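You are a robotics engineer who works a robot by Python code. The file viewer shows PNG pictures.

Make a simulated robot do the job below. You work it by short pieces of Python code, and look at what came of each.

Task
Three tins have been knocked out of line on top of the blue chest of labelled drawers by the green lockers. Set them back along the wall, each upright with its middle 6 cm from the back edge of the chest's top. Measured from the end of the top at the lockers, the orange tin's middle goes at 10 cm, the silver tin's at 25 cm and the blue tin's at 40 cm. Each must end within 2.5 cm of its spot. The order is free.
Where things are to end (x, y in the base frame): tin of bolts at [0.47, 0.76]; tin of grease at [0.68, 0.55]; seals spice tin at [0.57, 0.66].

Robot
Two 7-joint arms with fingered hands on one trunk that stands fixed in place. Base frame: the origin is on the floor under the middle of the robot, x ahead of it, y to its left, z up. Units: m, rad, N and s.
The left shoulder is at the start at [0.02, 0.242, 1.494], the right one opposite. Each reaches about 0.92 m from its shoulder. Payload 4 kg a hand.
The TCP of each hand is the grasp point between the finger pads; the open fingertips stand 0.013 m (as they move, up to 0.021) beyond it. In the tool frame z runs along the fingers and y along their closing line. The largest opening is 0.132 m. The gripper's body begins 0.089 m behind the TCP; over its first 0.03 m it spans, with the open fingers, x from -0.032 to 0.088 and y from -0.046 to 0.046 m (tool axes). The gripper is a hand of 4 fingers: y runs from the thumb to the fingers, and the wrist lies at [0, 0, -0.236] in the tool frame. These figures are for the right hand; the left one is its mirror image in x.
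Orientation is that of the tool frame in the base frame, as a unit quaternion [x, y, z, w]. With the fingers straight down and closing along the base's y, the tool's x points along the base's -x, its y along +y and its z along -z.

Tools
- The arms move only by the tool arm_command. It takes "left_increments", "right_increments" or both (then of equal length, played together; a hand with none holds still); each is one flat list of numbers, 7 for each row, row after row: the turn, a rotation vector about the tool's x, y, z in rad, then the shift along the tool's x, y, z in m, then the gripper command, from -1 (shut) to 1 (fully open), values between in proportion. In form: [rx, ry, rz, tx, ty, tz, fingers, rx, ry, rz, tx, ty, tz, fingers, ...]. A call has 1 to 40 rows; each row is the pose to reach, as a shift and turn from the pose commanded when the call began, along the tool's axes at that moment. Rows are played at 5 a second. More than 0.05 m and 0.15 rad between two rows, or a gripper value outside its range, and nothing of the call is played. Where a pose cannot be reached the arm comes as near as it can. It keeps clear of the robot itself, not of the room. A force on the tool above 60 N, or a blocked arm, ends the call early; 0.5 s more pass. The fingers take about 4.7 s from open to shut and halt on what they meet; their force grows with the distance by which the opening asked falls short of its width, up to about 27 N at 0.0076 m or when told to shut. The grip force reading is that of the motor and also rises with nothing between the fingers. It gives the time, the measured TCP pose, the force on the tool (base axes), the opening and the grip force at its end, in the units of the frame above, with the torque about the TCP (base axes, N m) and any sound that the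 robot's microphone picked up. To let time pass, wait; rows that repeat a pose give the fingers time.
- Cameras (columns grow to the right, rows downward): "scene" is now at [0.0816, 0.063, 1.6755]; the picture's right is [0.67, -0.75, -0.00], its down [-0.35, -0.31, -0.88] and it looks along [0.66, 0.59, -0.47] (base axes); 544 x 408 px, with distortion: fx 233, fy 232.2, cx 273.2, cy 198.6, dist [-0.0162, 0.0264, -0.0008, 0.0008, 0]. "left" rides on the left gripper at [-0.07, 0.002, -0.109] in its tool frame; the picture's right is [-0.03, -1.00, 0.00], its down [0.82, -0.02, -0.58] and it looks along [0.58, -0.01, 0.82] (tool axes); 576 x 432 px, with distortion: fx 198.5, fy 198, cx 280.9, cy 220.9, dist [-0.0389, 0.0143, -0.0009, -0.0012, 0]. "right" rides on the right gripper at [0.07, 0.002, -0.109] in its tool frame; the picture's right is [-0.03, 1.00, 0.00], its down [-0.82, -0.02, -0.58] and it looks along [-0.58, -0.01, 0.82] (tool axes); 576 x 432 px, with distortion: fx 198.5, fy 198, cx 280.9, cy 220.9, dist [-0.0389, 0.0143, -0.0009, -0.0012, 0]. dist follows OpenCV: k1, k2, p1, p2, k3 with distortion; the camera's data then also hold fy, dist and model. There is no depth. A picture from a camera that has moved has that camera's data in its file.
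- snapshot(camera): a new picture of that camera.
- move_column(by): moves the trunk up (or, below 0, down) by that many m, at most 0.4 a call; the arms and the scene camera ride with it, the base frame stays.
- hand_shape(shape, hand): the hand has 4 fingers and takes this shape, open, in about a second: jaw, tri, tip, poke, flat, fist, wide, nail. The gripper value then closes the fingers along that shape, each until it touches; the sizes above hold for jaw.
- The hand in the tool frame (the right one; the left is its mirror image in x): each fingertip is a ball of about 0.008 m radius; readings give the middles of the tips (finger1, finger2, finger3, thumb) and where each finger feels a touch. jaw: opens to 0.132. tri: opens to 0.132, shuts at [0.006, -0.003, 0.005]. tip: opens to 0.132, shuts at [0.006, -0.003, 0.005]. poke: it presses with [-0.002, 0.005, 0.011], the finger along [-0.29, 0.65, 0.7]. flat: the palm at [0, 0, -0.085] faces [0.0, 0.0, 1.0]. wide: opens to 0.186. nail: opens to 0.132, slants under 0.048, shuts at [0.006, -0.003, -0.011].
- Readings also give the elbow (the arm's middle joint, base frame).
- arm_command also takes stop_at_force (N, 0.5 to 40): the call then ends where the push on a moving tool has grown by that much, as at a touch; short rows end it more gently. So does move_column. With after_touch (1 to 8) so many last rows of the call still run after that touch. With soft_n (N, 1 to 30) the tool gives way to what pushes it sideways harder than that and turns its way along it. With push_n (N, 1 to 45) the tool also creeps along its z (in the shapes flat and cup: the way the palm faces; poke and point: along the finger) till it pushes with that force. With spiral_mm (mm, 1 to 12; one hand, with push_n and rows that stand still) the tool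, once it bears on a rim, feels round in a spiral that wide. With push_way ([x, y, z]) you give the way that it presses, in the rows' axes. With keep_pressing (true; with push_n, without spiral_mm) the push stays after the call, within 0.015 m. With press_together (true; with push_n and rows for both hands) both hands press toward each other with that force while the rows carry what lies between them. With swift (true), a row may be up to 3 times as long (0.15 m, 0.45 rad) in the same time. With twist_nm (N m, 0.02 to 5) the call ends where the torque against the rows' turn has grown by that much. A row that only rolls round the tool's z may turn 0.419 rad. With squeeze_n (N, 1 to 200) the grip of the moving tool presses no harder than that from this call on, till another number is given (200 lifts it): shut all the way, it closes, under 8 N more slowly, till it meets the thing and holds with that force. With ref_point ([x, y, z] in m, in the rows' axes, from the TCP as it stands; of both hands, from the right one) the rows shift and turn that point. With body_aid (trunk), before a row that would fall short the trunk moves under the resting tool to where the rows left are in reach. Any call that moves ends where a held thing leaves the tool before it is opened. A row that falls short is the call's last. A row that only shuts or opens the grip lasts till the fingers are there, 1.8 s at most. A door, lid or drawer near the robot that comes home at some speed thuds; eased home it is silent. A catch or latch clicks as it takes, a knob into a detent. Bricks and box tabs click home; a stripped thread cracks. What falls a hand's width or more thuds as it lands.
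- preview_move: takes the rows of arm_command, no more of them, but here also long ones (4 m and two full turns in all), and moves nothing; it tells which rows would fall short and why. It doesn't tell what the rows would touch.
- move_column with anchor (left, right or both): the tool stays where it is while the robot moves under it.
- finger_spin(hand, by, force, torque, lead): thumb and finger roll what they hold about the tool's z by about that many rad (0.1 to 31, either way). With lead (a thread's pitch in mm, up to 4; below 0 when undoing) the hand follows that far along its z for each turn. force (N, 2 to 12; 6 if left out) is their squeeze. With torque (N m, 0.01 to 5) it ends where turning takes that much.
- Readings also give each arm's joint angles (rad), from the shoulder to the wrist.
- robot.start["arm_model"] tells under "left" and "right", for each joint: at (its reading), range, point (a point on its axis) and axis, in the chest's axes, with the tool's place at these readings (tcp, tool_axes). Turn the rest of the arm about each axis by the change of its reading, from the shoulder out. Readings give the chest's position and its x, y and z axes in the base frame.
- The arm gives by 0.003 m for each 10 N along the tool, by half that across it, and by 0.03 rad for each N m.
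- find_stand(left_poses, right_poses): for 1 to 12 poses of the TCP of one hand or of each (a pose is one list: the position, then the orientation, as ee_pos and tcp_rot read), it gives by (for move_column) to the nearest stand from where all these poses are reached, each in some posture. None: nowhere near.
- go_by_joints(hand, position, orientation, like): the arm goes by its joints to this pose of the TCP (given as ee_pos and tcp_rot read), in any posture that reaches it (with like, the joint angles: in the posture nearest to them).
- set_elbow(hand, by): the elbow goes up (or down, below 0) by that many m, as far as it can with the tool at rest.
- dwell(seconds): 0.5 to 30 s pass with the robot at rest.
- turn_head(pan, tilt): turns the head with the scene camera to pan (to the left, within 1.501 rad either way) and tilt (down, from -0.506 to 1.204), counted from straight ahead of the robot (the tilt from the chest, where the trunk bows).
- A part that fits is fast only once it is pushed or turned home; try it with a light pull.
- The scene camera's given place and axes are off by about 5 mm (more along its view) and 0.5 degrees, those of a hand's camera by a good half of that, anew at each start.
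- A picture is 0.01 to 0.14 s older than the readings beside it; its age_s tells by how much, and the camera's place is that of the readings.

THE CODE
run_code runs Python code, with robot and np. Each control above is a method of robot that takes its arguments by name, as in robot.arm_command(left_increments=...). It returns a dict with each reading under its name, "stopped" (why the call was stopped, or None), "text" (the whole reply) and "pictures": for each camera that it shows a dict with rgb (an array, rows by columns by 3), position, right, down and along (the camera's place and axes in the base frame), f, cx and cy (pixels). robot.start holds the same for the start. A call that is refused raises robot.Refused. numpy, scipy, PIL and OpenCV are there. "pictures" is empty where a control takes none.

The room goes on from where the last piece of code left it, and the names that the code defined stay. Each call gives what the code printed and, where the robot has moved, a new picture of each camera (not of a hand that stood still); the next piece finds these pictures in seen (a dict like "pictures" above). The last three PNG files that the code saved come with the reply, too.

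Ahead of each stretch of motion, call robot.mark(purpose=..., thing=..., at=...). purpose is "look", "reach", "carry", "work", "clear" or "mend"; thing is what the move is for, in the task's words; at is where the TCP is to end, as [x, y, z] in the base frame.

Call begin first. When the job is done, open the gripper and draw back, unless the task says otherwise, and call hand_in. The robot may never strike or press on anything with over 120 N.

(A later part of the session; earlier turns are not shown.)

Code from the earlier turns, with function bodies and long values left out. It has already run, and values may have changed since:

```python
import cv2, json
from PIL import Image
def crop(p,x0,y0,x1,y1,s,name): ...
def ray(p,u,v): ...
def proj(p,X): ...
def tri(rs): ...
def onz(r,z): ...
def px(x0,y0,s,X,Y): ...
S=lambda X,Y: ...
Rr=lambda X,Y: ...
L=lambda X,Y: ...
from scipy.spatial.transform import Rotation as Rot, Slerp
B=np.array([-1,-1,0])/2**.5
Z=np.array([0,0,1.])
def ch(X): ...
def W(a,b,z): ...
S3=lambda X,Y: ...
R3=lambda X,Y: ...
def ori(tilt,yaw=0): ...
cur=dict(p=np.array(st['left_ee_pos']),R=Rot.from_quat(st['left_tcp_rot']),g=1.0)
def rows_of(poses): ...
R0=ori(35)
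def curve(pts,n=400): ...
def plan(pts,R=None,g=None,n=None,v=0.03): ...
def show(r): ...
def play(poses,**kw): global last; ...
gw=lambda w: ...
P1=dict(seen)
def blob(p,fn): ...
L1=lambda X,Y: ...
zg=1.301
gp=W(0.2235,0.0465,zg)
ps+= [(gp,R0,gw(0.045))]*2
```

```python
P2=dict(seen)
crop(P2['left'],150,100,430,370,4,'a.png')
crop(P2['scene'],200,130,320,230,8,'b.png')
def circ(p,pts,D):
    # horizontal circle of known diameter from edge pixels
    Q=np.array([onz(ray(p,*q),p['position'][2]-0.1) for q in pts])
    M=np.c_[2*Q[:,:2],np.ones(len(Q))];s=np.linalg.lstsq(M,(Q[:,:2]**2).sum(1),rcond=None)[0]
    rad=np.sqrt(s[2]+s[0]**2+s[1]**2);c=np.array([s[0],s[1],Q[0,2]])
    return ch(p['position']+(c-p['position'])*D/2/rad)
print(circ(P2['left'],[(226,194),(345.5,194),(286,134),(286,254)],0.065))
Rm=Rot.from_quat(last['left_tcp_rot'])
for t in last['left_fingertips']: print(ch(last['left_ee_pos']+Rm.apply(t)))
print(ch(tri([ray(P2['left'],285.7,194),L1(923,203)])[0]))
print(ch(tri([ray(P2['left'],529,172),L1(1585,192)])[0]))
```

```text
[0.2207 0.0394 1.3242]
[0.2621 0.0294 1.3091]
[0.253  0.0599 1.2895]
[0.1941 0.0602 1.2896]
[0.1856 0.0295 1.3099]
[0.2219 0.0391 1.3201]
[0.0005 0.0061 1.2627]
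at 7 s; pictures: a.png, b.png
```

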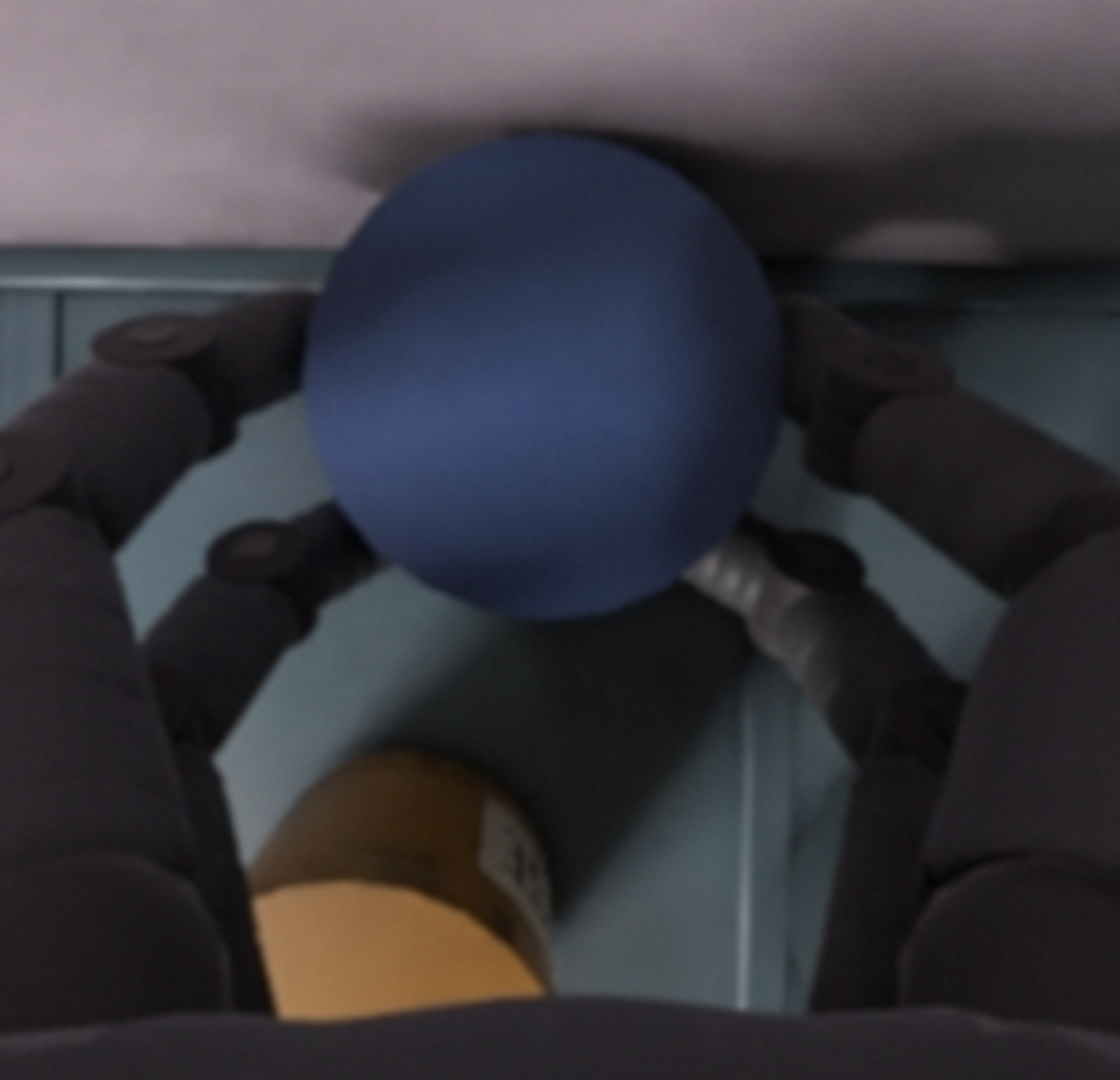

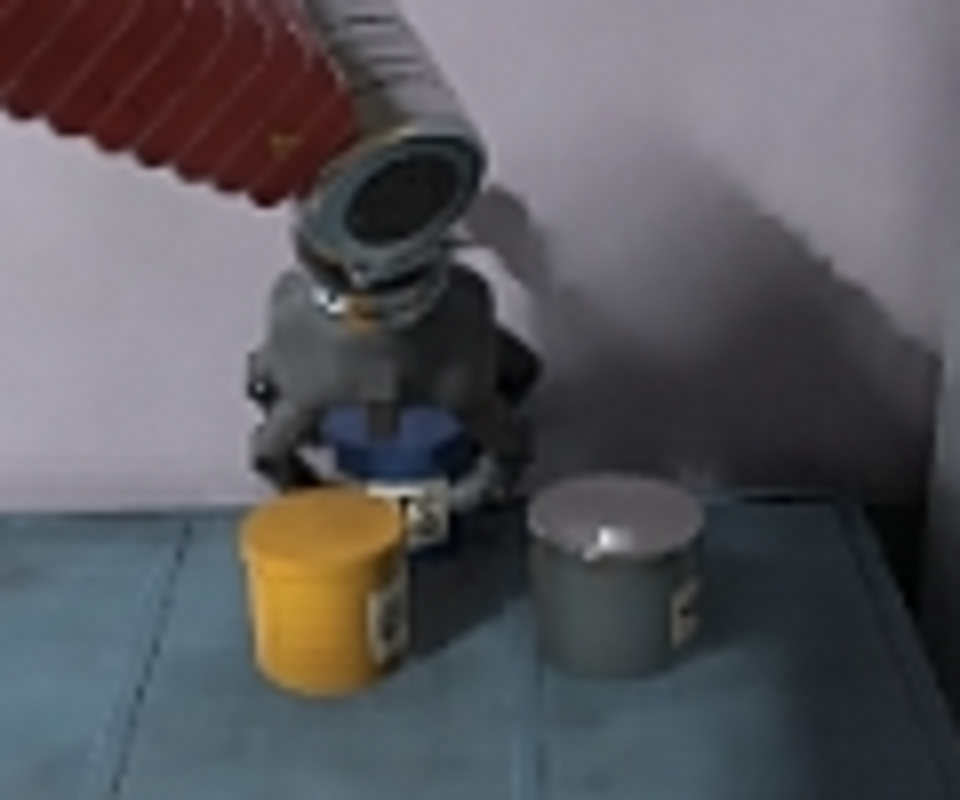

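```python
tp=W(0.401,0.0705,zg)
robot.mark(purpose='carry',thing='blue tin of bolts',at=[float(x) for x in tp])
r=play(plan([W(0.2235,0.052,zg+0.04),W(0.401,0.0705,zg+0.045),tp+0.008*Z],v=0.028))
if not r['stopped'] and r['left_width']>0.05:
    r=play([(tp+d*Z,R0,cur['g']) for d in (0.004,0.001,-0.002,-0.004)],stop_at_force=2.5)
```

```text
stopped None t 10.0 ch [0.4029 0.0708 1.3103]
clock: 10.0
left_ee_pos: [0.4572, 0.7575, 1.3103]
left_tcp_rot: [-0.363, 0.882, 0.114, 0.279]
left_contact_force: [0.5, 0.2, -1.5]
left_wrist_torque: [0.01, 0.04, -0.01]
left_width: 0.0549
left_grasp_force: 14.0
left_shape: jaw
left_fingertips: [[-0.0186, 0.0385, 0.0052], [0.0176, 0.0293, 0.0037], [0.0176, -0.0296, 0.0037], [-0.0192, -0.038, 0.0048]]
left_touch: [[-0.0181, 0.0333, 0.0045], [0.0147, 0.0243, 0.0066], [0.0144, -0.0255, 0.0087], [-0.0182, -0.033, 0.0039]]
left_joint angles: [-0.098, 1.951, -0.325, 1.504, -1.628, 0.733, -0.691]
left_elbow: [0.0611, 0.5729, 1.6174]
left joints allow a turn about the tool's z of: [2.269, -3.665]
trunk travel left (down, up): [-0.719, 0.036]
chest position: [0.0009, 0.0005, 1.4925]
chest axes: [[1.0, 0.0, -0.0011], [0.0, 1.0, -0.0002], [0.0011, 0.0002, 1.0]]
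head pan, tilt: [0.73, 0.489]
stopped stopped in row 4 (left hand): the force on the tool changed by as much as was asked; the commanded pose now lies on the row's line, as far along as the tool got t 11.3 ch [0.4015 0.0727 1.3039]
clock: 11.3
left_ee_pos: [0.4568, 0.7552, 1.3039]
left_tcp_rot: [-0.363, 0.882, 0.114, 0.279]
left_contact_force: [0.0, 0.1, -0.7]
left_wrist_torque: [0.03, -0.01, -0.01]
left_width: 0.0546
left_grasp_force: 13.8
left_shape: jaw
left_fingertips: [[-0.0186, 0.0385, 0.0052], [0.0179, 0.0276, 0.0051], [0.0175, -0.0283, 0.004], [-0.0192, -0.038, 0.0048]]
left_touch: [[-0.0186, 0.0331, 0.0049], [0.0153, 0.0247, 0.0064], [0.0142, -0.0262, 0.0094], [-0.0182, -0.0333, 0.0038]]
left_joint angles: [-0.11, 1.944, -0.323, 1.508, -1.642, 0.724, -0.675]
left_elbow: [0.0628, 0.5746, 1.614]
left joints allow a turn about the tool's z of: [2.269, -3.665]
trunk travel left (down, up): [-0.719, 0.036]
chest position: [0.0009, 0.0002, 1.4925]
chest axes: [[1.0, 0.0, -0.0011], [0.0, 1.0, 0.0], [0.0011, 0.0, 1.0]]
head pan, tilt: [0.73, 0.489]
stopped in row 4 (left hand): the force on the tool changed by as much as was asked; the commanded pose now lies on the row's line, as far along as the tool got
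at 11 s; pictures: scene, left
```

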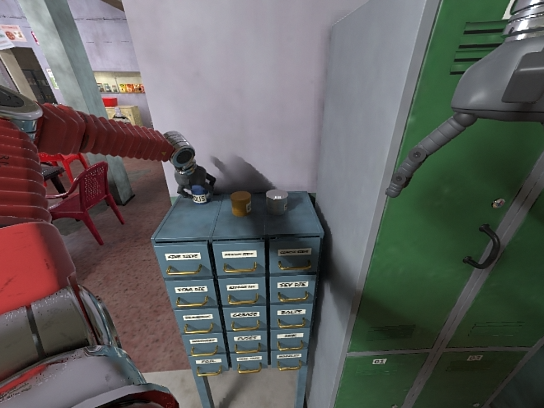

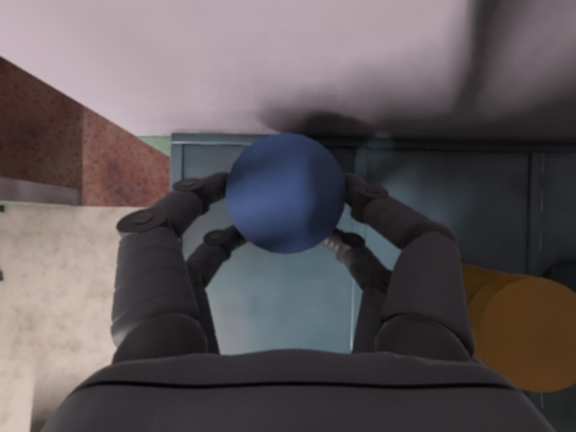

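```python
ztop=1.325
tins=dict(blue=[0.400,0.063,0.033],orange=list(ch(onz(L1(821,620),ztop))[:2])+[0.033],silver=list(ch(onz(L1(1295,626),ztop))[:2])+[0.037])
print(tins)
def hand_pts(g):
    h=max((g+1)/2*0.132,0.055)/2+0.008;out=[]
    for sx in(-.018,.018):
        for sy in(-1,1):
            k=np.array([[sx,sy*h,0.006],[sx,sy*(h+0.005),-0.022],[sx,sy*(0.055),-0.05],[sx,sy*0.035,-0.089]])
            for a,b in zip(k[:-1],k[1:]): out+=list(np.linspace(a,b,5))
    out+=[[0.028,y,-0.095] for y in np.linspace(-.035,.035,5)]
    return np.array(out)
def clear(poses,held=None,off=(0,-0.008)):
    prev=cur['p']
    for p,R,g in poses:
        res={}
        for q in((p+prev)/2,p):
            H=np.array([ch(x) for x in q+R.apply(hand_pts(g))])
            for n,(a,b,rad) in tins.items():
                if n==held: continue
                d=np.hypot(np.maximum(np.hypot(H[:,0]-a,H[:,1]-b)-rad,0),np.maximum(H[:,2]-ztop-0.003,0)).min()-0.009
                res[n]=min(res.get(n,9),d)
                if held:
                    c=ch(q);res['tin-'+n]=min(res.get('tin-'+n,9),np.hypot(c[0]+off[0]-a,c[1]+off[1]-b)-rad-tins[held][2])
        prev=p;print(ch(p),{k:round(float(v),3) for k,v in res.items()})
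g_hold=cur['g'];cur['g']=gw(0.094)
gs=W(tins['silver'][0]+0.001,tins['silver'][1]+0.002,zg)
c=ch(cur['p'])
path=plan([W(c[0],c[1]+0.035,1.375),W(0.36,0.135,1.40),W(0.17,0.19,1.40),gs+0.035*B+0.075*Z,gs],R0,gw(0.098),v=0.04)
clear(path);cur['g']=g_hold
```

```text
{'blue': [0.4, 0.063, 0.033], 'orange': [np.float64(0.2463782672555408), np.float64(0.14442106027571983), 0.033], 'silver': [np.float64(0.12838316412250236), np.float64(0.14449355175497716), 0.037]}
[0.4015 0.0747 1.3079] {'blue': 0.012, 'orange': 0.062, 'silver': 0.171}
[0.4012 0.0803 1.3192] {'blue': 0.012, 'orange': 0.06, 'silver': 0.17}
[0.4001 0.0893 1.3366] {'blue': 0.014, 'orange': 0.057, 'silver': 0.168}
[0.3967 0.1015 1.3589] {'blue': 0.025, 'orange': 0.058, 'silver': 0.167}
[0.3862 0.1171 1.3828] {'blue': 0.041, 'orange': 0.057, 'silver': 0.161}
[0.3584 0.1321 1.3945] {'blue': 0.055, 'orange': 0.047, 'silver': 0.137}
[0.3237 0.1445 1.3984] {'blue': 0.066, 'orange': 0.045, 'silver': 0.108}
[0.2867 0.1561 1.3998] {'blue': 0.08, 'orange': 0.047, 'silver': 0.079}
[0.249  0.167  1.3999] {'blue': 0.1, 'orange': 0.049, 'silver': 0.058}
[0.2116 0.1769 1.3988] {'blue': 0.127, 'orange': 0.049, 'silver': 0.048}
[0.1755 0.1845 1.3953] {'blue': 0.156, 'orange': 0.047, 'silver': 0.045}
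[0.1444 0.184  1.3834] {'blue': 0.181, 'orange': 0.044, 'silver': 0.04}
[0.1338 0.1725 1.3574] {'blue': 0.19, 'orange': 0.029, 'silver': 0.022}
[0.1306 0.1619 1.3343] {'blue': 0.186, 'orange': 0.019, 'silver': 0.012}
[0.1296 0.1537 1.3165] {'blue': 0.183, 'orange': 0.016, 'silver': 0.01}
[0.1294 0.1484 1.305 ] {'blue': 0.182, 'orange': 0.014, 'silver': 0.011}
[0.1294 0.1465 1.301 ] {'blue': 0.181, 'orange': 0.013, 'silver': 0.012}
at 11 s; pictures: none, as the robot has not moved
```

```python
up=W(c[0]-0.004,c[1]+0.04,1.375)
robot.mark(purpose='clear',thing='blue tin of bolts',at=[float(x) for x in up])
p0=cur['p'].copy();cur['g']=gw(0.09)
r=play([(p0,R0,gw(0.09))]+plan([up],R0,gw(0.098),n=5))
if not r['stopped']:
    robot.mark(purpose='reach',thing='silver seals spice tin',at=[float(x) for x in gs])
    ps=plan([W(0.36,0.135,1.40),W(0.16,0.19,1.40),gs+0.035*B+0.075*Z,gs],R0,gw(0.098),v=0.04)
    clear(ps)
    r=play(ps+[(gs,R0,gw(0.05))]*2,squeeze_n=14)
```

```text
stopped None t 13.0 ch [0.3976 0.1117 1.3738]
clock: 13.0
left_ee_pos: [0.432, 0.7249, 1.3738]
left_tcp_rot: [-0.367, 0.88, 0.114, 0.278]
left_contact_force: [-0.5, -0.2, 0.2]
left_wrist_torque: [-0.01, 0.01, 0.03]
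left_width: 0.0947
left_grasp_force: 0.1
left_shape: jaw
left_fingertips: [[-0.0183, 0.058, 0.0046], [0.0179, 0.0557, 0.0054], [0.0176, -0.0558, 0.0055], [-0.0184, -0.0574, 0.0052]]
left_joint angles: [0.115, 2.094, -0.459, 1.662, -1.552, 0.794, -0.658]
left_elbow: [0.0313, 0.5544, 1.6596]
left joints allow a turn about the tool's z of: [2.269, -3.665]
trunk travel left (down, up): [-0.719, 0.036]
chest position: [0.0008, 0.0003, 1.4925]
chest axes: [[1.0, 0.0, -0.001], [0.0, 1.0, -0.0001], [0.001, 0.0001, 1.0]]
head pan, tilt: [0.73, 0.489]
[0.3934 0.1151 1.3775] {'blue': 0.05, 'orange': 0.059, 'silver': 0.166}
[0.3811 0.1213 1.3835] {'blue': 0.051, 'orange': 0.052, 'silver': 0.155}
[0.3609 0.1301 1.3902] {'blue': 0.054, 'orange': 0.044, 'silver': 0.137}
[0.3337 0.1401 1.3955] {'blue': 0.062, 'orange': 0.042, 'silver': 0.114}
[0.3011 0.1506 1.3988] {'blue': 0.074, 'orange': 0.045, 'silver': 0.088}
[0.2651 0.1611 1.4   ] {'blue': 0.09, 'orange': 0.047, 'silver': 0.065}
[0.2273 0.1712 1.3996] {'blue': 0.114, 'orange': 0.051, 'silver': 0.051}
[0.1892 0.1804 1.3977] {'blue': 0.143, 'orange': 0.047, 'silver': 0.046}
[0.1527 0.1863 1.3919] {'blue': 0.173, 'orange': 0.046, 'silver': 0.045}
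[0.1346 0.1768 1.367 ] {'blue': 0.189, 'orange': 0.035, 'silver': 0.029}
[0.1308 0.1648 1.3404] {'blue': 0.187, 'orange': 0.022, 'silver': 0.016}
[0.1296 0.1551 1.3195] {'blue': 0.184, 'orange': 0.017, 'silver': 0.01}
[0.1294 0.1488 1.3059] {'blue': 0.182, 'orange': 0.014, 'silver': 0.011}
[0.1294 0.1465 1.301 ] {'blue': 0.181, 'orange': 0.013, 'silver': 0.012}
stopped None t 17.7 ch [0.129  0.1449 1.3012]
clock: 17.7
left_ee_pos: [0.5985, 0.5115, 1.3012]
left_tcp_rot: [-0.367, 0.881, 0.115, 0.277]
left_contact_force: [-0.2, -0.5, -0.1]
left_mean force: [-0.56, -0.09, 0.23]
left_wrist_torque: [-0.03, 0.02, 0.0]
left_width: 0.0604
left_grasp_force: 14.4
left_shape: jaw
left_fingertips: [[-0.0175, 0.0359, 0.0043], [0.0177, 0.0375, 0.0056], [0.0178, -0.0372, 0.0056], [-0.0197, -0.0406, 0.0046]]
left_touch: [[-0.0167, 0.0326, 0.0007], [0.0176, 0.0334, 0.0055], [0.0155, -0.0319, 0.0064], [-0.0168, -0.0368, -0.0061]]
left_joint angles: [-0.789, 2.361, 0.335, 1.628, -1.724, 0.864, 0.005]
left_elbow: [0.2216, 0.4852, 1.6564]
left joints allow a turn about the tool's z of: [2.967, -2.967]
trunk travel left (down, up): [-0.719, 0.036]
chest position: [0.0012, 0.0001, 1.494]
chest axes: [[1.0, 0.0, -0.0011], [0.0, 1.0, 0.0], [0.0011, 0.0, 1.0]]
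head pan, tilt: [0.73, 0.489]
at 18 s; pictures: scene, left
```

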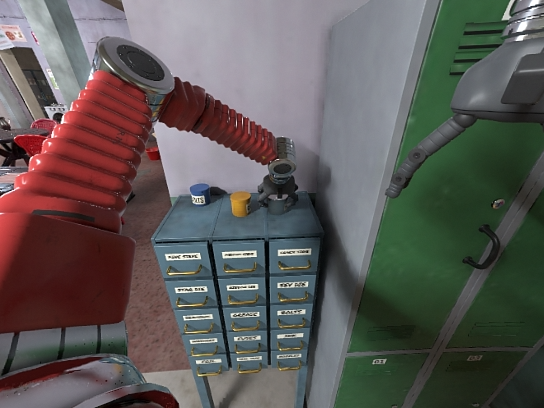

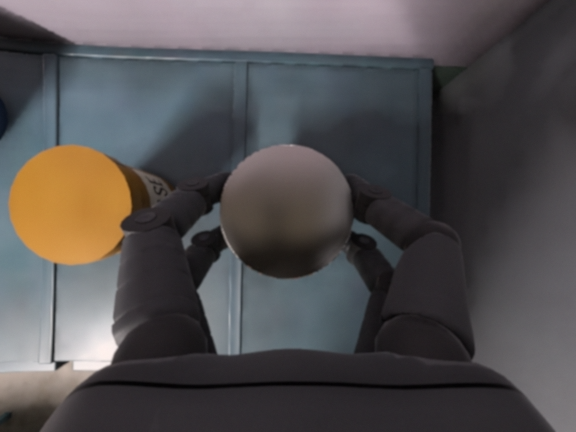

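```python
P3=dict(seen)
cs=circ(P3['left'],[(220.5,211),(353,211),(287,144.5),(287,277.5)],0.072);print('silver',cs)
print('orange',ch(onz(ray(P3['left'],71,204),ztop)),ch(tri([ray(P3['left'],70,204),L1(821,620)])[0]))
print('BR',ch(onz(ray(P3['left'],433,59),1.262)))
print('blue',ch(onz(ray(P3['scene'],199.5,186.5),1.331)))
tp=W(0.251,0.064,zg)
ps=plan([W(0.129,0.14,zg+0.04),W(0.135,0.062,zg+0.06),W(0.245,0.062,zg+0.06),tp+0.008*Z],v=0.028)
clear(ps,'silver',(-0.002,-0.002))
```

```text
silver [0.1274 0.1455 1.3221]
orange [0.2415 0.1448 1.325 ] [0.2468 0.1448 1.3205]
BR [0.0005 0.0068 1.262 ]
blue [0.3938 0.0763 1.331 ]
[0.1294 0.1457 1.305 ] {'blue': 0.196, 'tin-blue': 0.214, 'orange': 0.03, 'tin-orange': 0.049}
[0.1294 0.1426 1.3158] {'blue': 0.196, 'tin-blue': 0.213, 'orange': 0.034, 'tin-orange': 0.049}
[0.1297 0.1342 1.3308] {'blue': 0.197, 'tin-blue': 0.211, 'orange': 0.035, 'tin-orange': 0.049}
[0.1308 0.1175 1.3447] {'blue': 0.195, 'tin-blue': 0.206, 'orange': 0.037, 'tin-orange': 0.05}
[0.133  0.0939 1.3528] {'blue': 0.19, 'tin-blue': 0.201, 'orange': 0.04, 'tin-orange': 0.053}
[0.1473 0.0723 1.3584] {'blue': 0.173, 'tin-blue': 0.185, 'orange': 0.044, 'tin-orange': 0.055}
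[0.1731 0.0631 1.3607] {'blue': 0.149, 'tin-blue': 0.159, 'orange': 0.039, 'tin-orange': 0.042}
[0.2002 0.062  1.3605] {'blue': 0.124, 'tin-blue': 0.132, 'orange': 0.033, 'tin-orange': 0.027}
[0.2242 0.0623 1.3538] {'blue': 0.099, 'tin-blue': 0.108, 'orange': 0.03, 'tin-orange': 0.018}
[0.2405 0.0628 1.3395] {'blue': 0.081, 'tin-blue': 0.092, 'orange': 0.028, 'tin-orange': 0.014}
[0.2479 0.0634 1.324 ] {'blue': 0.069, 'tin-blue': 0.084, 'orange': 0.025, 'tin-orange': 0.013}
[0.2504 0.0638 1.313 ] {'blue': 0.063, 'tin-blue': 0.082, 'orange': 0.021, 'tin-orange': 0.013}
[0.251 0.064 1.309] {'blue': 0.061, 'tin-blue': 0.081, 'orange': 0.02, 'tin-orange': 0.012}
at 18 s; pictures: none, as the robot has not moved
```

```python
tp=W(0.2505,0.062,zg)
robot.mark(purpose='carry',thing='silver seals spice tin',at=[float(x) for x in tp])
r=play(plan([W(0.129,0.14,zg+0.035),W(0.135,0.061,zg+0.05),W(0.245,0.061,zg+0.05),tp+0.008*Z],v=0.028))
if not r['stopped'] and r['left_width']>0.055:
    r=play([(tp+d*Z,R0,cur['g']) for d in (0.004,0.001,-0.002,-0.004)],stop_at_force=2.5)
```

```text
stopped None t 20.8 ch [0.2502 0.0607 1.3083]
clock: 20.8
left_ee_pos: [0.5723, 0.6567, 1.3083]
left_tcp_rot: [-0.368, 0.88, 0.116, 0.278]
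left_contact_force: [-0.7, 0.5, 0.2]
left_wrist_torque: [-0.01, -0.01, -0.01]
left_width: 0.0588
left_grasp_force: 13.8
left_shape: jaw
left_fingertips: [[-0.0178, 0.0355, 0.0047], [0.0177, 0.0375, 0.0056], [0.0178, -0.0372, 0.0056], [-0.0194, -0.0372, 0.0051]]
left_touch: [[-0.0152, 0.0303, 0.004], [0.0168, 0.0323, 0.0064], [0.0159, -0.0335, 0.0059], [-0.0168, -0.0367, -0.0043]]
left_joint angles: [-0.723, 2.122, 0.279, 1.419, -1.656, 0.81, -0.417]
left_elbow: [0.1689, 0.5397, 1.6195]
left joints allow a turn about the tool's z of: [2.443, -3.491]
trunk travel left (down, up): [-0.719, 0.036]
chest position: [0.0013, 0.0002, 1.4925]
chest axes: [[1.0, 0.0, -0.0011], [0.0, 1.0, 0.0], [0.0011, 0.0, 1.0]]
head pan, tilt: [0.73, 0.489]
stopped stopped in row 4 (left hand): the force on the tool changed by as much as was asked; the commanded pose now lies on the row's line, as far along as the tool got t 22.1 ch [0.2503 0.0606 1.3037]
clock: 22.1
left_ee_pos: [0.5723, 0.6568, 1.3037]
left_tcp_rot: [-0.367, 0.881, 0.115, 0.277]
left_contact_force: [-1.1, 0.2, -0.2]
left_wrist_torque: [0.0, 0.01, -0.02]
left_width: 0.0588
left_grasp_force: 14.0
left_shape: jaw
left_fingertips: [[-0.0178, 0.0355, 0.0047], [0.0177, 0.0375, 0.0056], [0.0178, -0.0372, 0.0056], [-0.0194, -0.0372, 0.0051]]
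left_touch: [[-0.0156, 0.0317, 0.0021], [0.0152, 0.032, 0.006], [0.0163, -0.0335, 0.0061], [-0.0173, -0.0356, -0.0041]]
left_joint angles: [-0.731, 2.124, 0.278, 1.422, -1.662, 0.801, -0.407]
left_elbow: [0.1735, 0.5409, 1.6185]
left joints allow a turn about the tool's z of: [2.618, -3.316]
trunk travel left (down, up): [-0.72, 0.036]
chest position: [0.0012, 0.0001, 1.4925]
chest axes: [[1.0, 0.0, -0.0011], [0.0, 1.0, 0.0], [0.0011, 0.0, 1.0]]
head pan, tilt: [0.73, 0.489]
stopped in row 4 (left hand): the force on the tool changed by as much as was asked; the commanded pose now lies on the row's line, as far along as the tool got
at 22 s; pictures: scene, left
```

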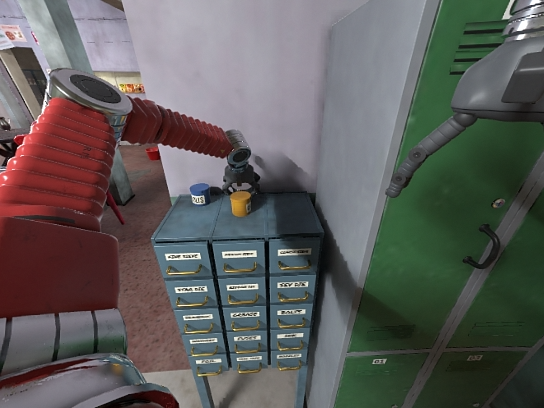

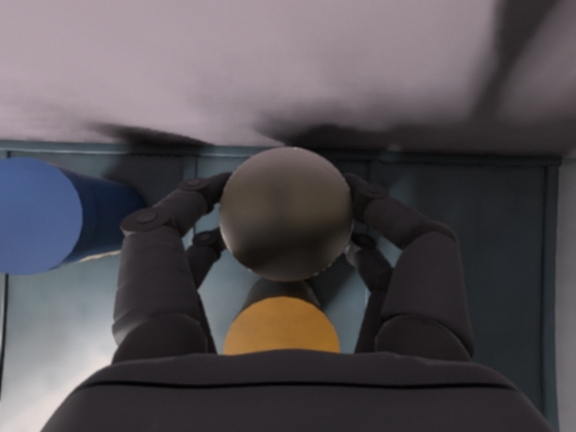

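```python
tins['silver'][:2]=[0.249,0.062]
go=W(0.2475,0.146,zg)
p0=cur['p'].copy()
robot.mark(purpose='clear',thing='silver seals spice tin',at=[float(x) for x in p0])
r=play([(p0,cur['R'],gw(0.10))])
if not r['stopped'] and r['left_width']>0.088:
    robot.mark(purpose='reach',thing='orange tin of grease',at=[float(x) for x in go])
    ps=plan([(p0+go)/2+0.02*Z,go],R0,gw(0.096),n=6)
    clear(ps)
    r=play(ps+[(go,R0,gw(0.045))]*2,squeeze_n=14)
```

```text
stopped None t 24.0 ch [0.2501 0.0604 1.3035]
clock: 24.0
left_ee_pos: [0.5726, 0.6569, 1.3035]
left_tcp_rot: [-0.367, 0.88, 0.115, 0.278]
left_contact_force: [-0.2, -1.3, -0.7]
left_mean force: [-0.07, 0.08, 0.36]
left_wrist_torque: [-0.03, -0.01, 0.03]
left_width: 0.0967
left_grasp_force: 0.1
left_shape: jaw
left_fingertips: [[-0.018, 0.0584, 0.0051], [0.0181, 0.0575, 0.0051], [0.0176, -0.0583, 0.0053], [-0.0181, -0.0585, 0.0047]]
left_joint angles: [-0.731, 2.124, 0.276, 1.422, -1.663, 0.799, -0.405]
left_elbow: [0.1735, 0.5409, 1.6185]
left joints allow a turn about the tool's z of: [2.618, -3.316]
trunk travel left (down, up): [-0.72, 0.036]
chest position: [0.0014, 0.0002, 1.4925]
chest axes: [[1.0, 0.0, -0.0012], [0.0, 1.0, -0.0001], [0.0012, 0.0001, 1.0]]
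head pan, tilt: [0.73, 0.489]
[0.2501 0.0667 1.3062] {'blue': 0.046, 'orange': 0.019, 'silver': 0.012}
[0.2496 0.0824 1.3106] {'blue': 0.047, 'orange': 0.017, 'silver': 0.01}
[0.2489 0.1036 1.3123] {'blue': 0.052, 'orange': 0.014, 'silver': 0.012}
[0.2482 0.1246 1.3092] {'blue': 0.059, 'orange': 0.013, 'silver': 0.019}
[0.2477 0.1401 1.3038] {'blue': 0.067, 'orange': 0.012, 'silver': 0.03}
[0.2475 0.146  1.301 ] {'blue': 0.073, 'orange': 0.014, 'silver': 0.037}
stopped None t 27.4 ch [0.2477 0.147  1.2996]
clock: 27.4
left_ee_pos: [0.513, 0.5939, 1.2996]
left_tcp_rot: [-0.367, 0.881, 0.115, 0.277]
left_contact_force: [-0.8, 0.1, 1.3]
left_mean force: [-0.52, -0.15, 0.23]
left_wrist_torque: [-0.06, 0.04, 0.01]
left_width: 0.0556
left_grasp_force: 13.9
left_shape: jaw
left_fingertips: [[-0.0181, 0.0335, 0.0056], [0.0172, 0.0326, 0.0048], [0.0177, -0.0354, 0.005], [-0.0177, -0.0368, 0.0049]]
left_touch: [[-0.0177, 0.0287, 0.004], [0.0157, 0.0278, 0.0067], [0.0157, -0.0321, 0.0059], [-0.0172, -0.0341, -0.0002]]
left_joint angles: [-0.473, 2.049, 0.124, 1.796, -1.89, 0.923, -0.126]
left_elbow: [0.1238, 0.5521, 1.6288]
left joints allow a turn about the tool's z of: [2.967, -3.142]
trunk travel left (down, up): [-0.72, 0.036]
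chest position: [0.0012, 0.0001, 1.4925]
chest axes: [[1.0, 0.0, -0.0011], [0.0, 1.0, 0.0], [0.0011, 0.0, 1.0]]
head pan, tilt: [0.73, 0.489]
at 27 s; pictures: scene, left
```

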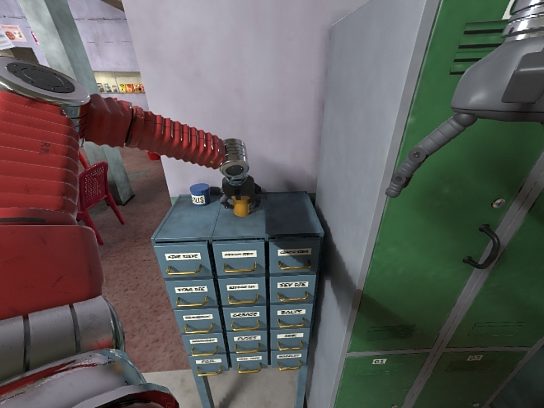

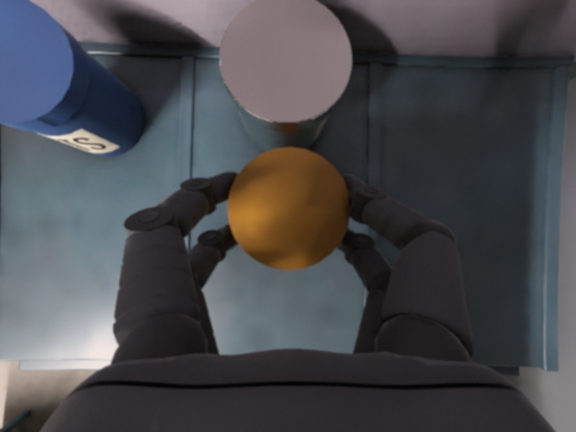

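```python
P4=dict(seen)
print('orange',circ(P4['left'],[(228,208),(349,208),(288.5,147.5),(288.5,269)],0.065))
print('silver',ch(onz(ray(P4['left'],286,58),1.323)))
tp=W(0.1025,0.0635,zg)
ps=plan([W(0.245,0.152,zg+0.035),W(0.12,0.15,zg+0.045),W(0.1025,0.068,zg+0.04),tp+0.007*Z],v=0.028)
clear(ps,'orange',(-0.003,-0.002))
print(robot.preview_move(left_increments=rows_of(ps))['text'])
```

```text
orange [0.243  0.1462 1.3234]
silver [0.2465 0.0646 1.323 ]
[0.247  0.1467 1.3049] {'blue': 0.092, 'tin-blue': 0.11, 'silver': 0.028, 'tin-silver': 0.012}
[0.2433 0.1484 1.3153] {'blue': 0.095, 'tin-blue': 0.112, 'silver': 0.028, 'tin-silver': 0.014}
[0.2317 0.1501 1.3274] {'blue': 0.102, 'tin-blue': 0.12, 'silver': 0.027, 'tin-silver': 0.016}
[0.212  0.151  1.3361] {'blue': 0.117, 'tin-blue': 0.134, 'silver': 0.026, 'tin-silver': 0.022}
[0.1876 0.1511 1.3405] {'blue': 0.138, 'tin-blue': 0.155, 'silver': 0.03, 'tin-silver': 0.031}
[0.161  0.1492 1.3426] {'blue': 0.161, 'tin-blue': 0.178, 'silver': 0.038, 'tin-silver': 0.046}
[0.135  0.1409 1.3441] {'blue': 0.185, 'tin-blue': 0.201, 'silver': 0.05, 'tin-silver': 0.062}
[0.1161 0.1225 1.3442] {'blue': 0.203, 'tin-blue': 0.219, 'silver': 0.059, 'tin-silver': 0.073}
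[0.1091 0.0988 1.3423] {'blue': 0.209, 'tin-blue': 0.228, 'silver': 0.062, 'tin-silver': 0.077}
[0.1051 0.0792 1.3348] {'blue': 0.208, 'tin-blue': 0.231, 'silver': 0.063, 'tin-silver': 0.077}
[0.103  0.0679 1.3224] {'blue': 0.206, 'tin-blue': 0.233, 'silver': 0.062, 'tin-silver': 0.078}
[0.1025 0.0642 1.312 ] {'blue': 0.204, 'tin-blue': 0.234, 'silver': 0.057, 'tin-silver': 0.079}
[0.1025 0.0635 1.308 ] {'blue': 0.203, 'tin-blue': 0.234, 'silver': 0.055, 'tin-silver': 0.079}
every row is in reach
left fingertips at the last pose, as now bent (base frame): [[0.663, 0.587, 1.312], [0.643, 0.566, 1.292], [0.692, 0.517, 1.291], [0.713, 0.537, 1.312]]
at 27 s; pictures: scene
```

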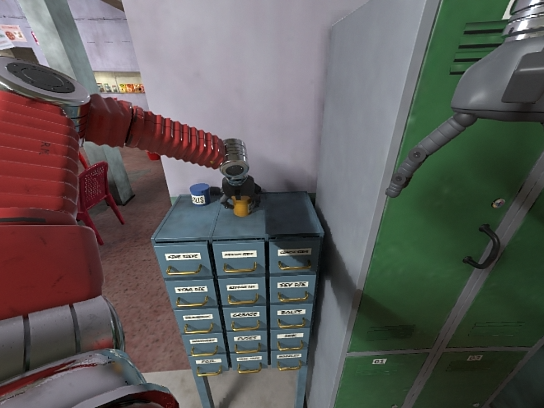

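```python
robot.mark(purpose='carry',thing='orange tin of grease',at=[float(x) for x in tp])
r=play(ps)
if not r['stopped'] and r['left_width']>0.05:
    r=play([(tp+d*Z,R0,cur['g']) for d in (0.004,0.001,-0.002,-0.005)],stop_at_force=2.5)
```

```text
stopped None t 30.4 ch [0.103  0.0635 1.3057]
clock: 30.4
left_ee_pos: [0.6744, 0.5507, 1.3057]
left_tcp_rot: [-0.364, 0.881, 0.116, 0.278]
left_contact_force: [0.1, -0.5, -1.0]
left_wrist_torque: [-0.05, 0.0, -0.03]
left_width: 0.0558
left_grasp_force: 13.5
left_shape: jaw
left_fingertips: [[-0.0181, 0.0335, 0.0056], [0.0172, 0.0326, 0.0048], [0.0177, -0.0354, 0.005], [-0.0177, -0.0368, 0.0049]]
left_touch: [[-0.017, 0.0292, 0.0043], [0.0159, 0.0286, 0.0058], [0.0154, -0.0327, 0.0063], [-0.0177, -0.0327, -0.0001]]
left_joint angles: [-1.011, 2.436, 0.468, 1.204, -1.504, 0.834, -0.323]
left_elbow: [0.2704, 0.4609, 1.6162]
left joints allow a turn about the tool's z of: [2.618, -3.316]
trunk travel left (down, up): [-0.72, 0.036]
chest position: [0.0016, 0.0003, 1.4925]
chest axes: [[1.0, 0.0, -0.0014], [0.0, 1.0, -0.0001], [0.0014, 0.0001, 1.0]]
head pan, tilt: [0.73, 0.489]
stopped stopped in row 4 (left hand): the force on the tool changed by as much as was asked; the commanded pose now lies on the row's line, as far along as the tool got t 31.8 ch [0.1038 0.0634 1.3016]
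clock: 31.8
left_ee_pos: [0.6739, 0.5513, 1.3016]
left_tcp_rot: [-0.364, 0.882, 0.116, 0.277]
left_contact_force: [0.3, -0.2, 0.7]
left_wrist_torque: [-0.01, 0.02, 0.02]
left_width: 0.0558
left_grasp_force: 14.0
left_shape: jaw
left_fingertips: [[-0.0181, 0.0335, 0.0056], [0.0172, 0.0326, 0.0048], [0.0177, -0.0354, 0.005], [-0.0189, -0.0361, 0.0051]]
left_touch: [[-0.0169, 0.0299, 0.0036], [0.0163, 0.0277, 0.0055], [0.016, -0.0316, 0.0055], [-0.0168, -0.0325, 0.0]]
left_joint angles: [-1.025, 2.44, 0.468, 1.194, -1.503, 0.824, -0.323]
left_elbow: [0.2729, 0.46, 1.6131]
left joints allow a turn about the tool's z of: [2.618, -3.316]
trunk travel left (down, up): [-0.72, 0.036]
chest position: [0.0015, 0.0001, 1.4925]
chest axes: [[1.0, 0.0, -0.0013], [0.0, 1.0, 0.0], [0.0013, 0.0, 1.0]]
head pan, tilt: [0.73, 0.489]
stopped in row 4 (left hand): the force on the tool changed by as much as was asked; the commanded pose now lies on the row's line, as far along as the tool got
at 32 s; pictures: scene, left
```

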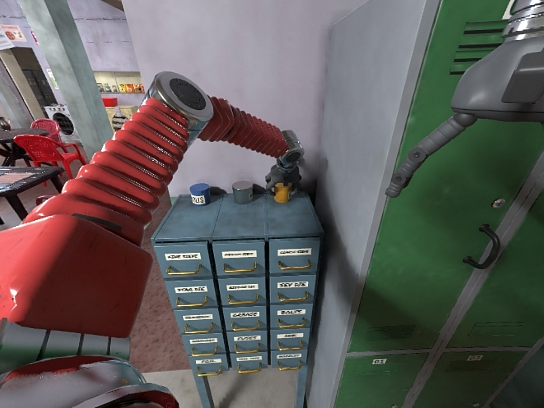

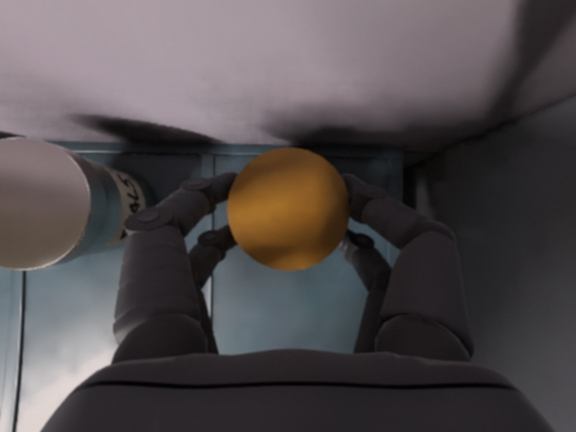

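```python
p0=cur['p'].copy();end=W(0.24,0.19,1.46)
robot.mark(purpose='clear',thing='orange tin of grease',at=[float(x) for x in end])
cur['g']=gw(0.094)
r=play([(p0,cur['R'],gw(0.094))]+plan([p0+0.055*B+0.10*Z,end],R0,1.0,v=0.038))
```

```text
stopped None t 36.0 ch [0.2392 0.1906 1.4578]
clock: 36.0
left_ee_pos: [0.4882, 0.5571, 1.4578]
left_tcp_rot: [-0.367, 0.88, 0.117, 0.279]
left_contact_force: [-1.0, 0.9, 0.6]
left_wrist_torque: [0.01, -0.01, 0.02]
left_width: 0.1313
left_grasp_force: 0.1
left_shape: jaw
left_fingertips: [[-0.0187, 0.0744, 0.0047], [0.0182, 0.0741, 0.0057], [0.0183, -0.0739, 0.0049], [-0.0181, -0.0736, 0.005]]
left_joint angles: [-0.127, 2.119, 0.173, 1.85, -1.627, 1.211, -0.307]
left_elbow: [0.0723, 0.5441, 1.6786]
left joints allow a turn about the tool's z of: [2.618, -3.316]
trunk travel left (down, up): [-0.72, 0.036]
chest position: [0.0009, 0.0004, 1.4925]
chest axes: [[1.0, 0.0, -0.001], [0.0, 1.0, -0.0002], [0.001, 0.0002, 1.0]]
head pan, tilt: [0.73, 0.489]
at 36 s; pictures: scene, left
```

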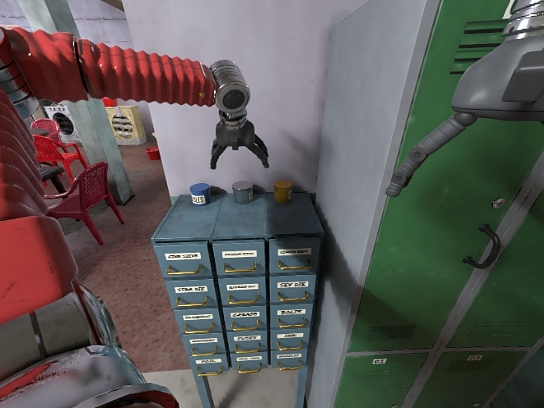

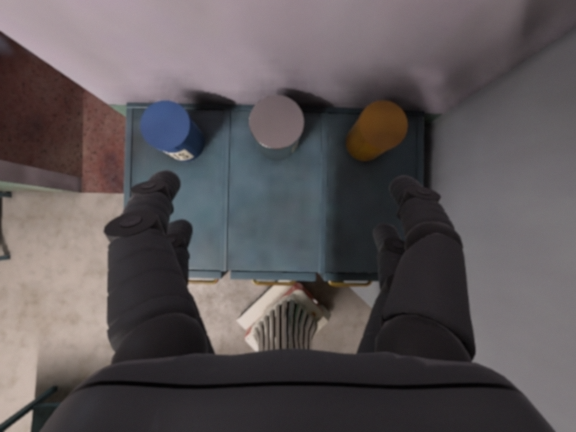

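```python
p=seen['left']
BLc=onz(ray(p,126.5,102),1.26);BRc=onz(ray(p,425,111),1.26)
ua=(BLc-BRc)/np.linalg.norm(BLc-BRc);ub=np.cross(Z,ua)
im=cv2.resize(p['rgb'],None,fx=4,fy=4,interpolation=cv2.INTER_CUBIC)
for n,q,a in(('orange',(382.5,124),.10),('silver',(276.5,122),.25),('blue',(165.5,125),.40)):
    X=onz(ray(p,*q),1.323);print(n,X[:2],'from end',round((X-BRc)@ua,3),'from back',round((X-BRc)@ub,3))
    c0=BRc+a*ua+0.06*ub;c0[2]=1.323
    for t in np.linspace(0,6.28,40):
        u,v=proj(p,c0+0.034*np.array([np.cos(t),np.sin(t),0]))[0];cv2.circle(im,(int(u*4+2),int(v*4+2)),2,(0,255,0),-1)
Image.fromarray(im[300:1200,440:1800]).save('a.png')
crop(seen['scene'],140,160,340,280,6,'b.png')
```

```text
orange [0.6748 0.5525] from end 0.107 from back 0.058
silver [0.5711 0.652 ] from end 0.251 from back 0.06
blue [0.4612 0.751 ] from end 0.399 from back 0.067
at 36 s; pictures: a.png, b.png
```

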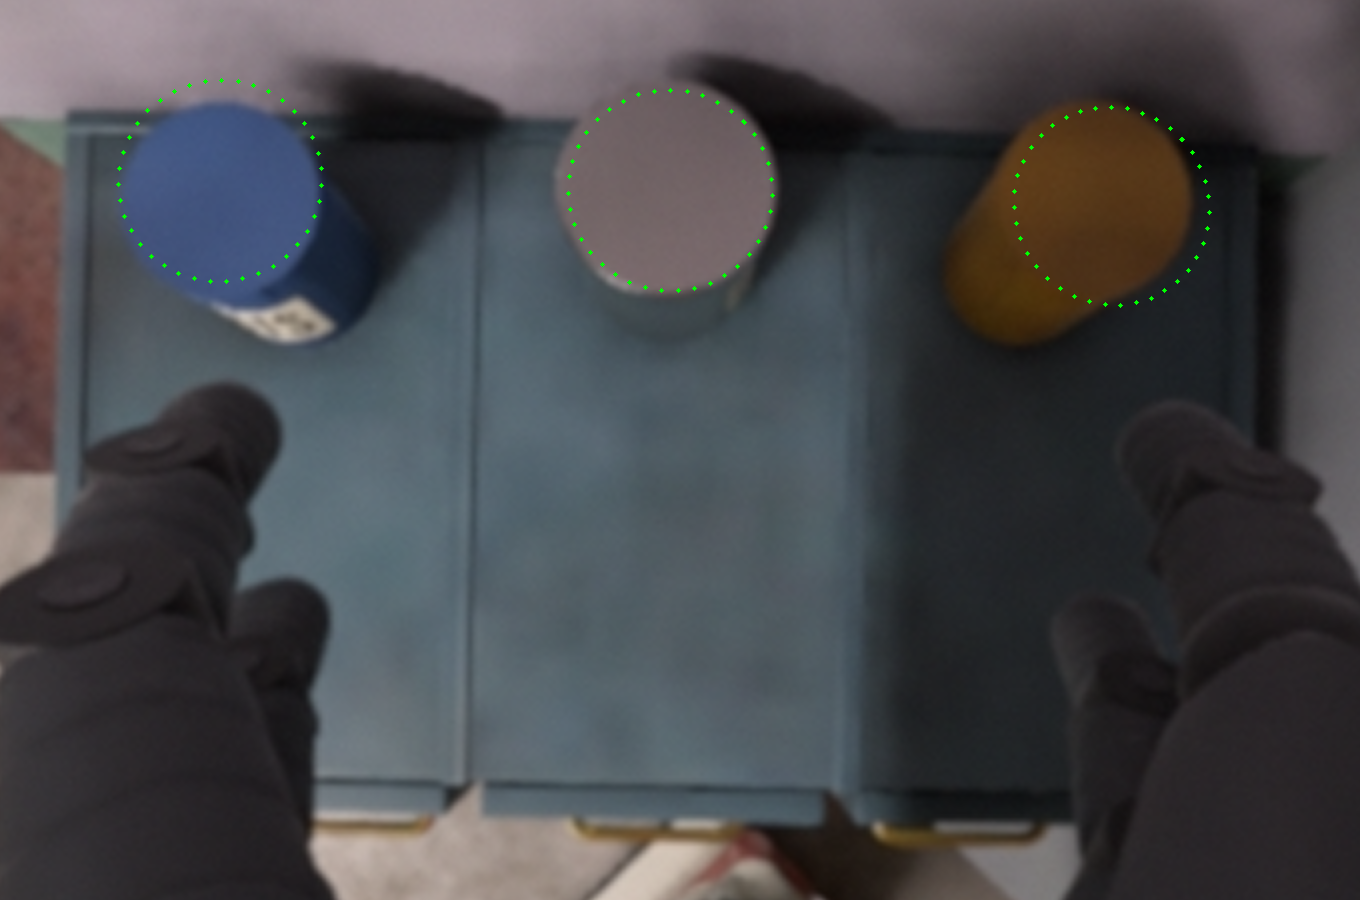

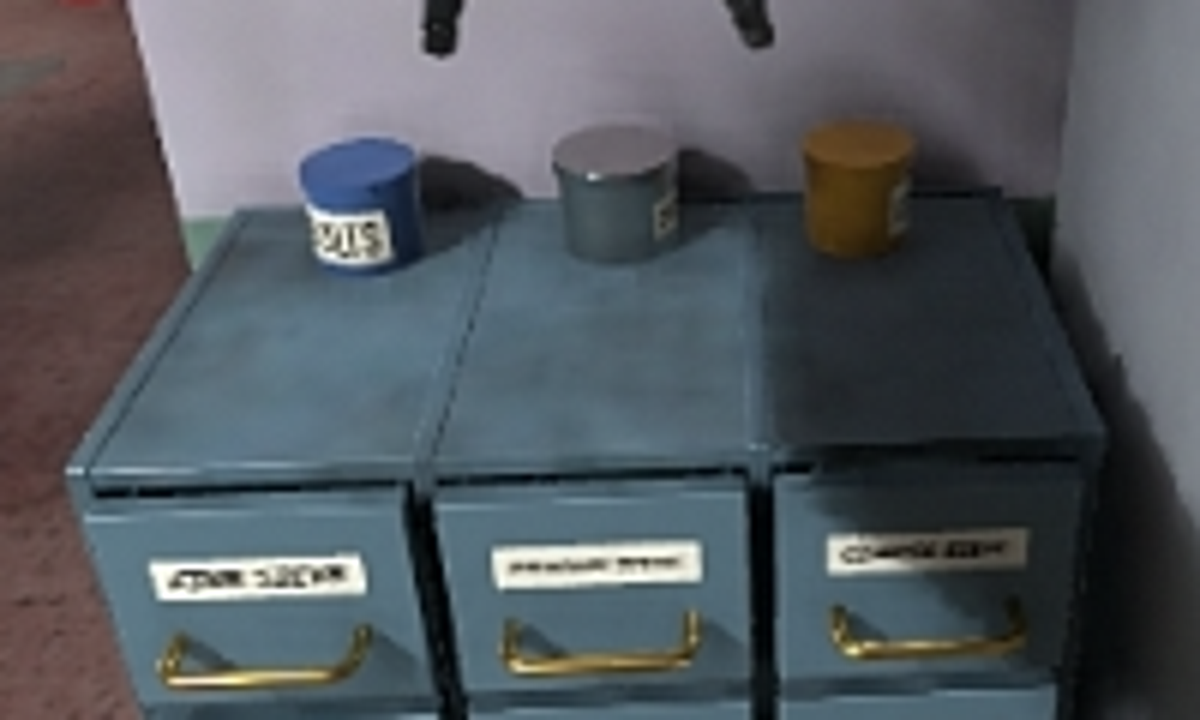

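Request:
hand_in()

```text
Handed in.
```

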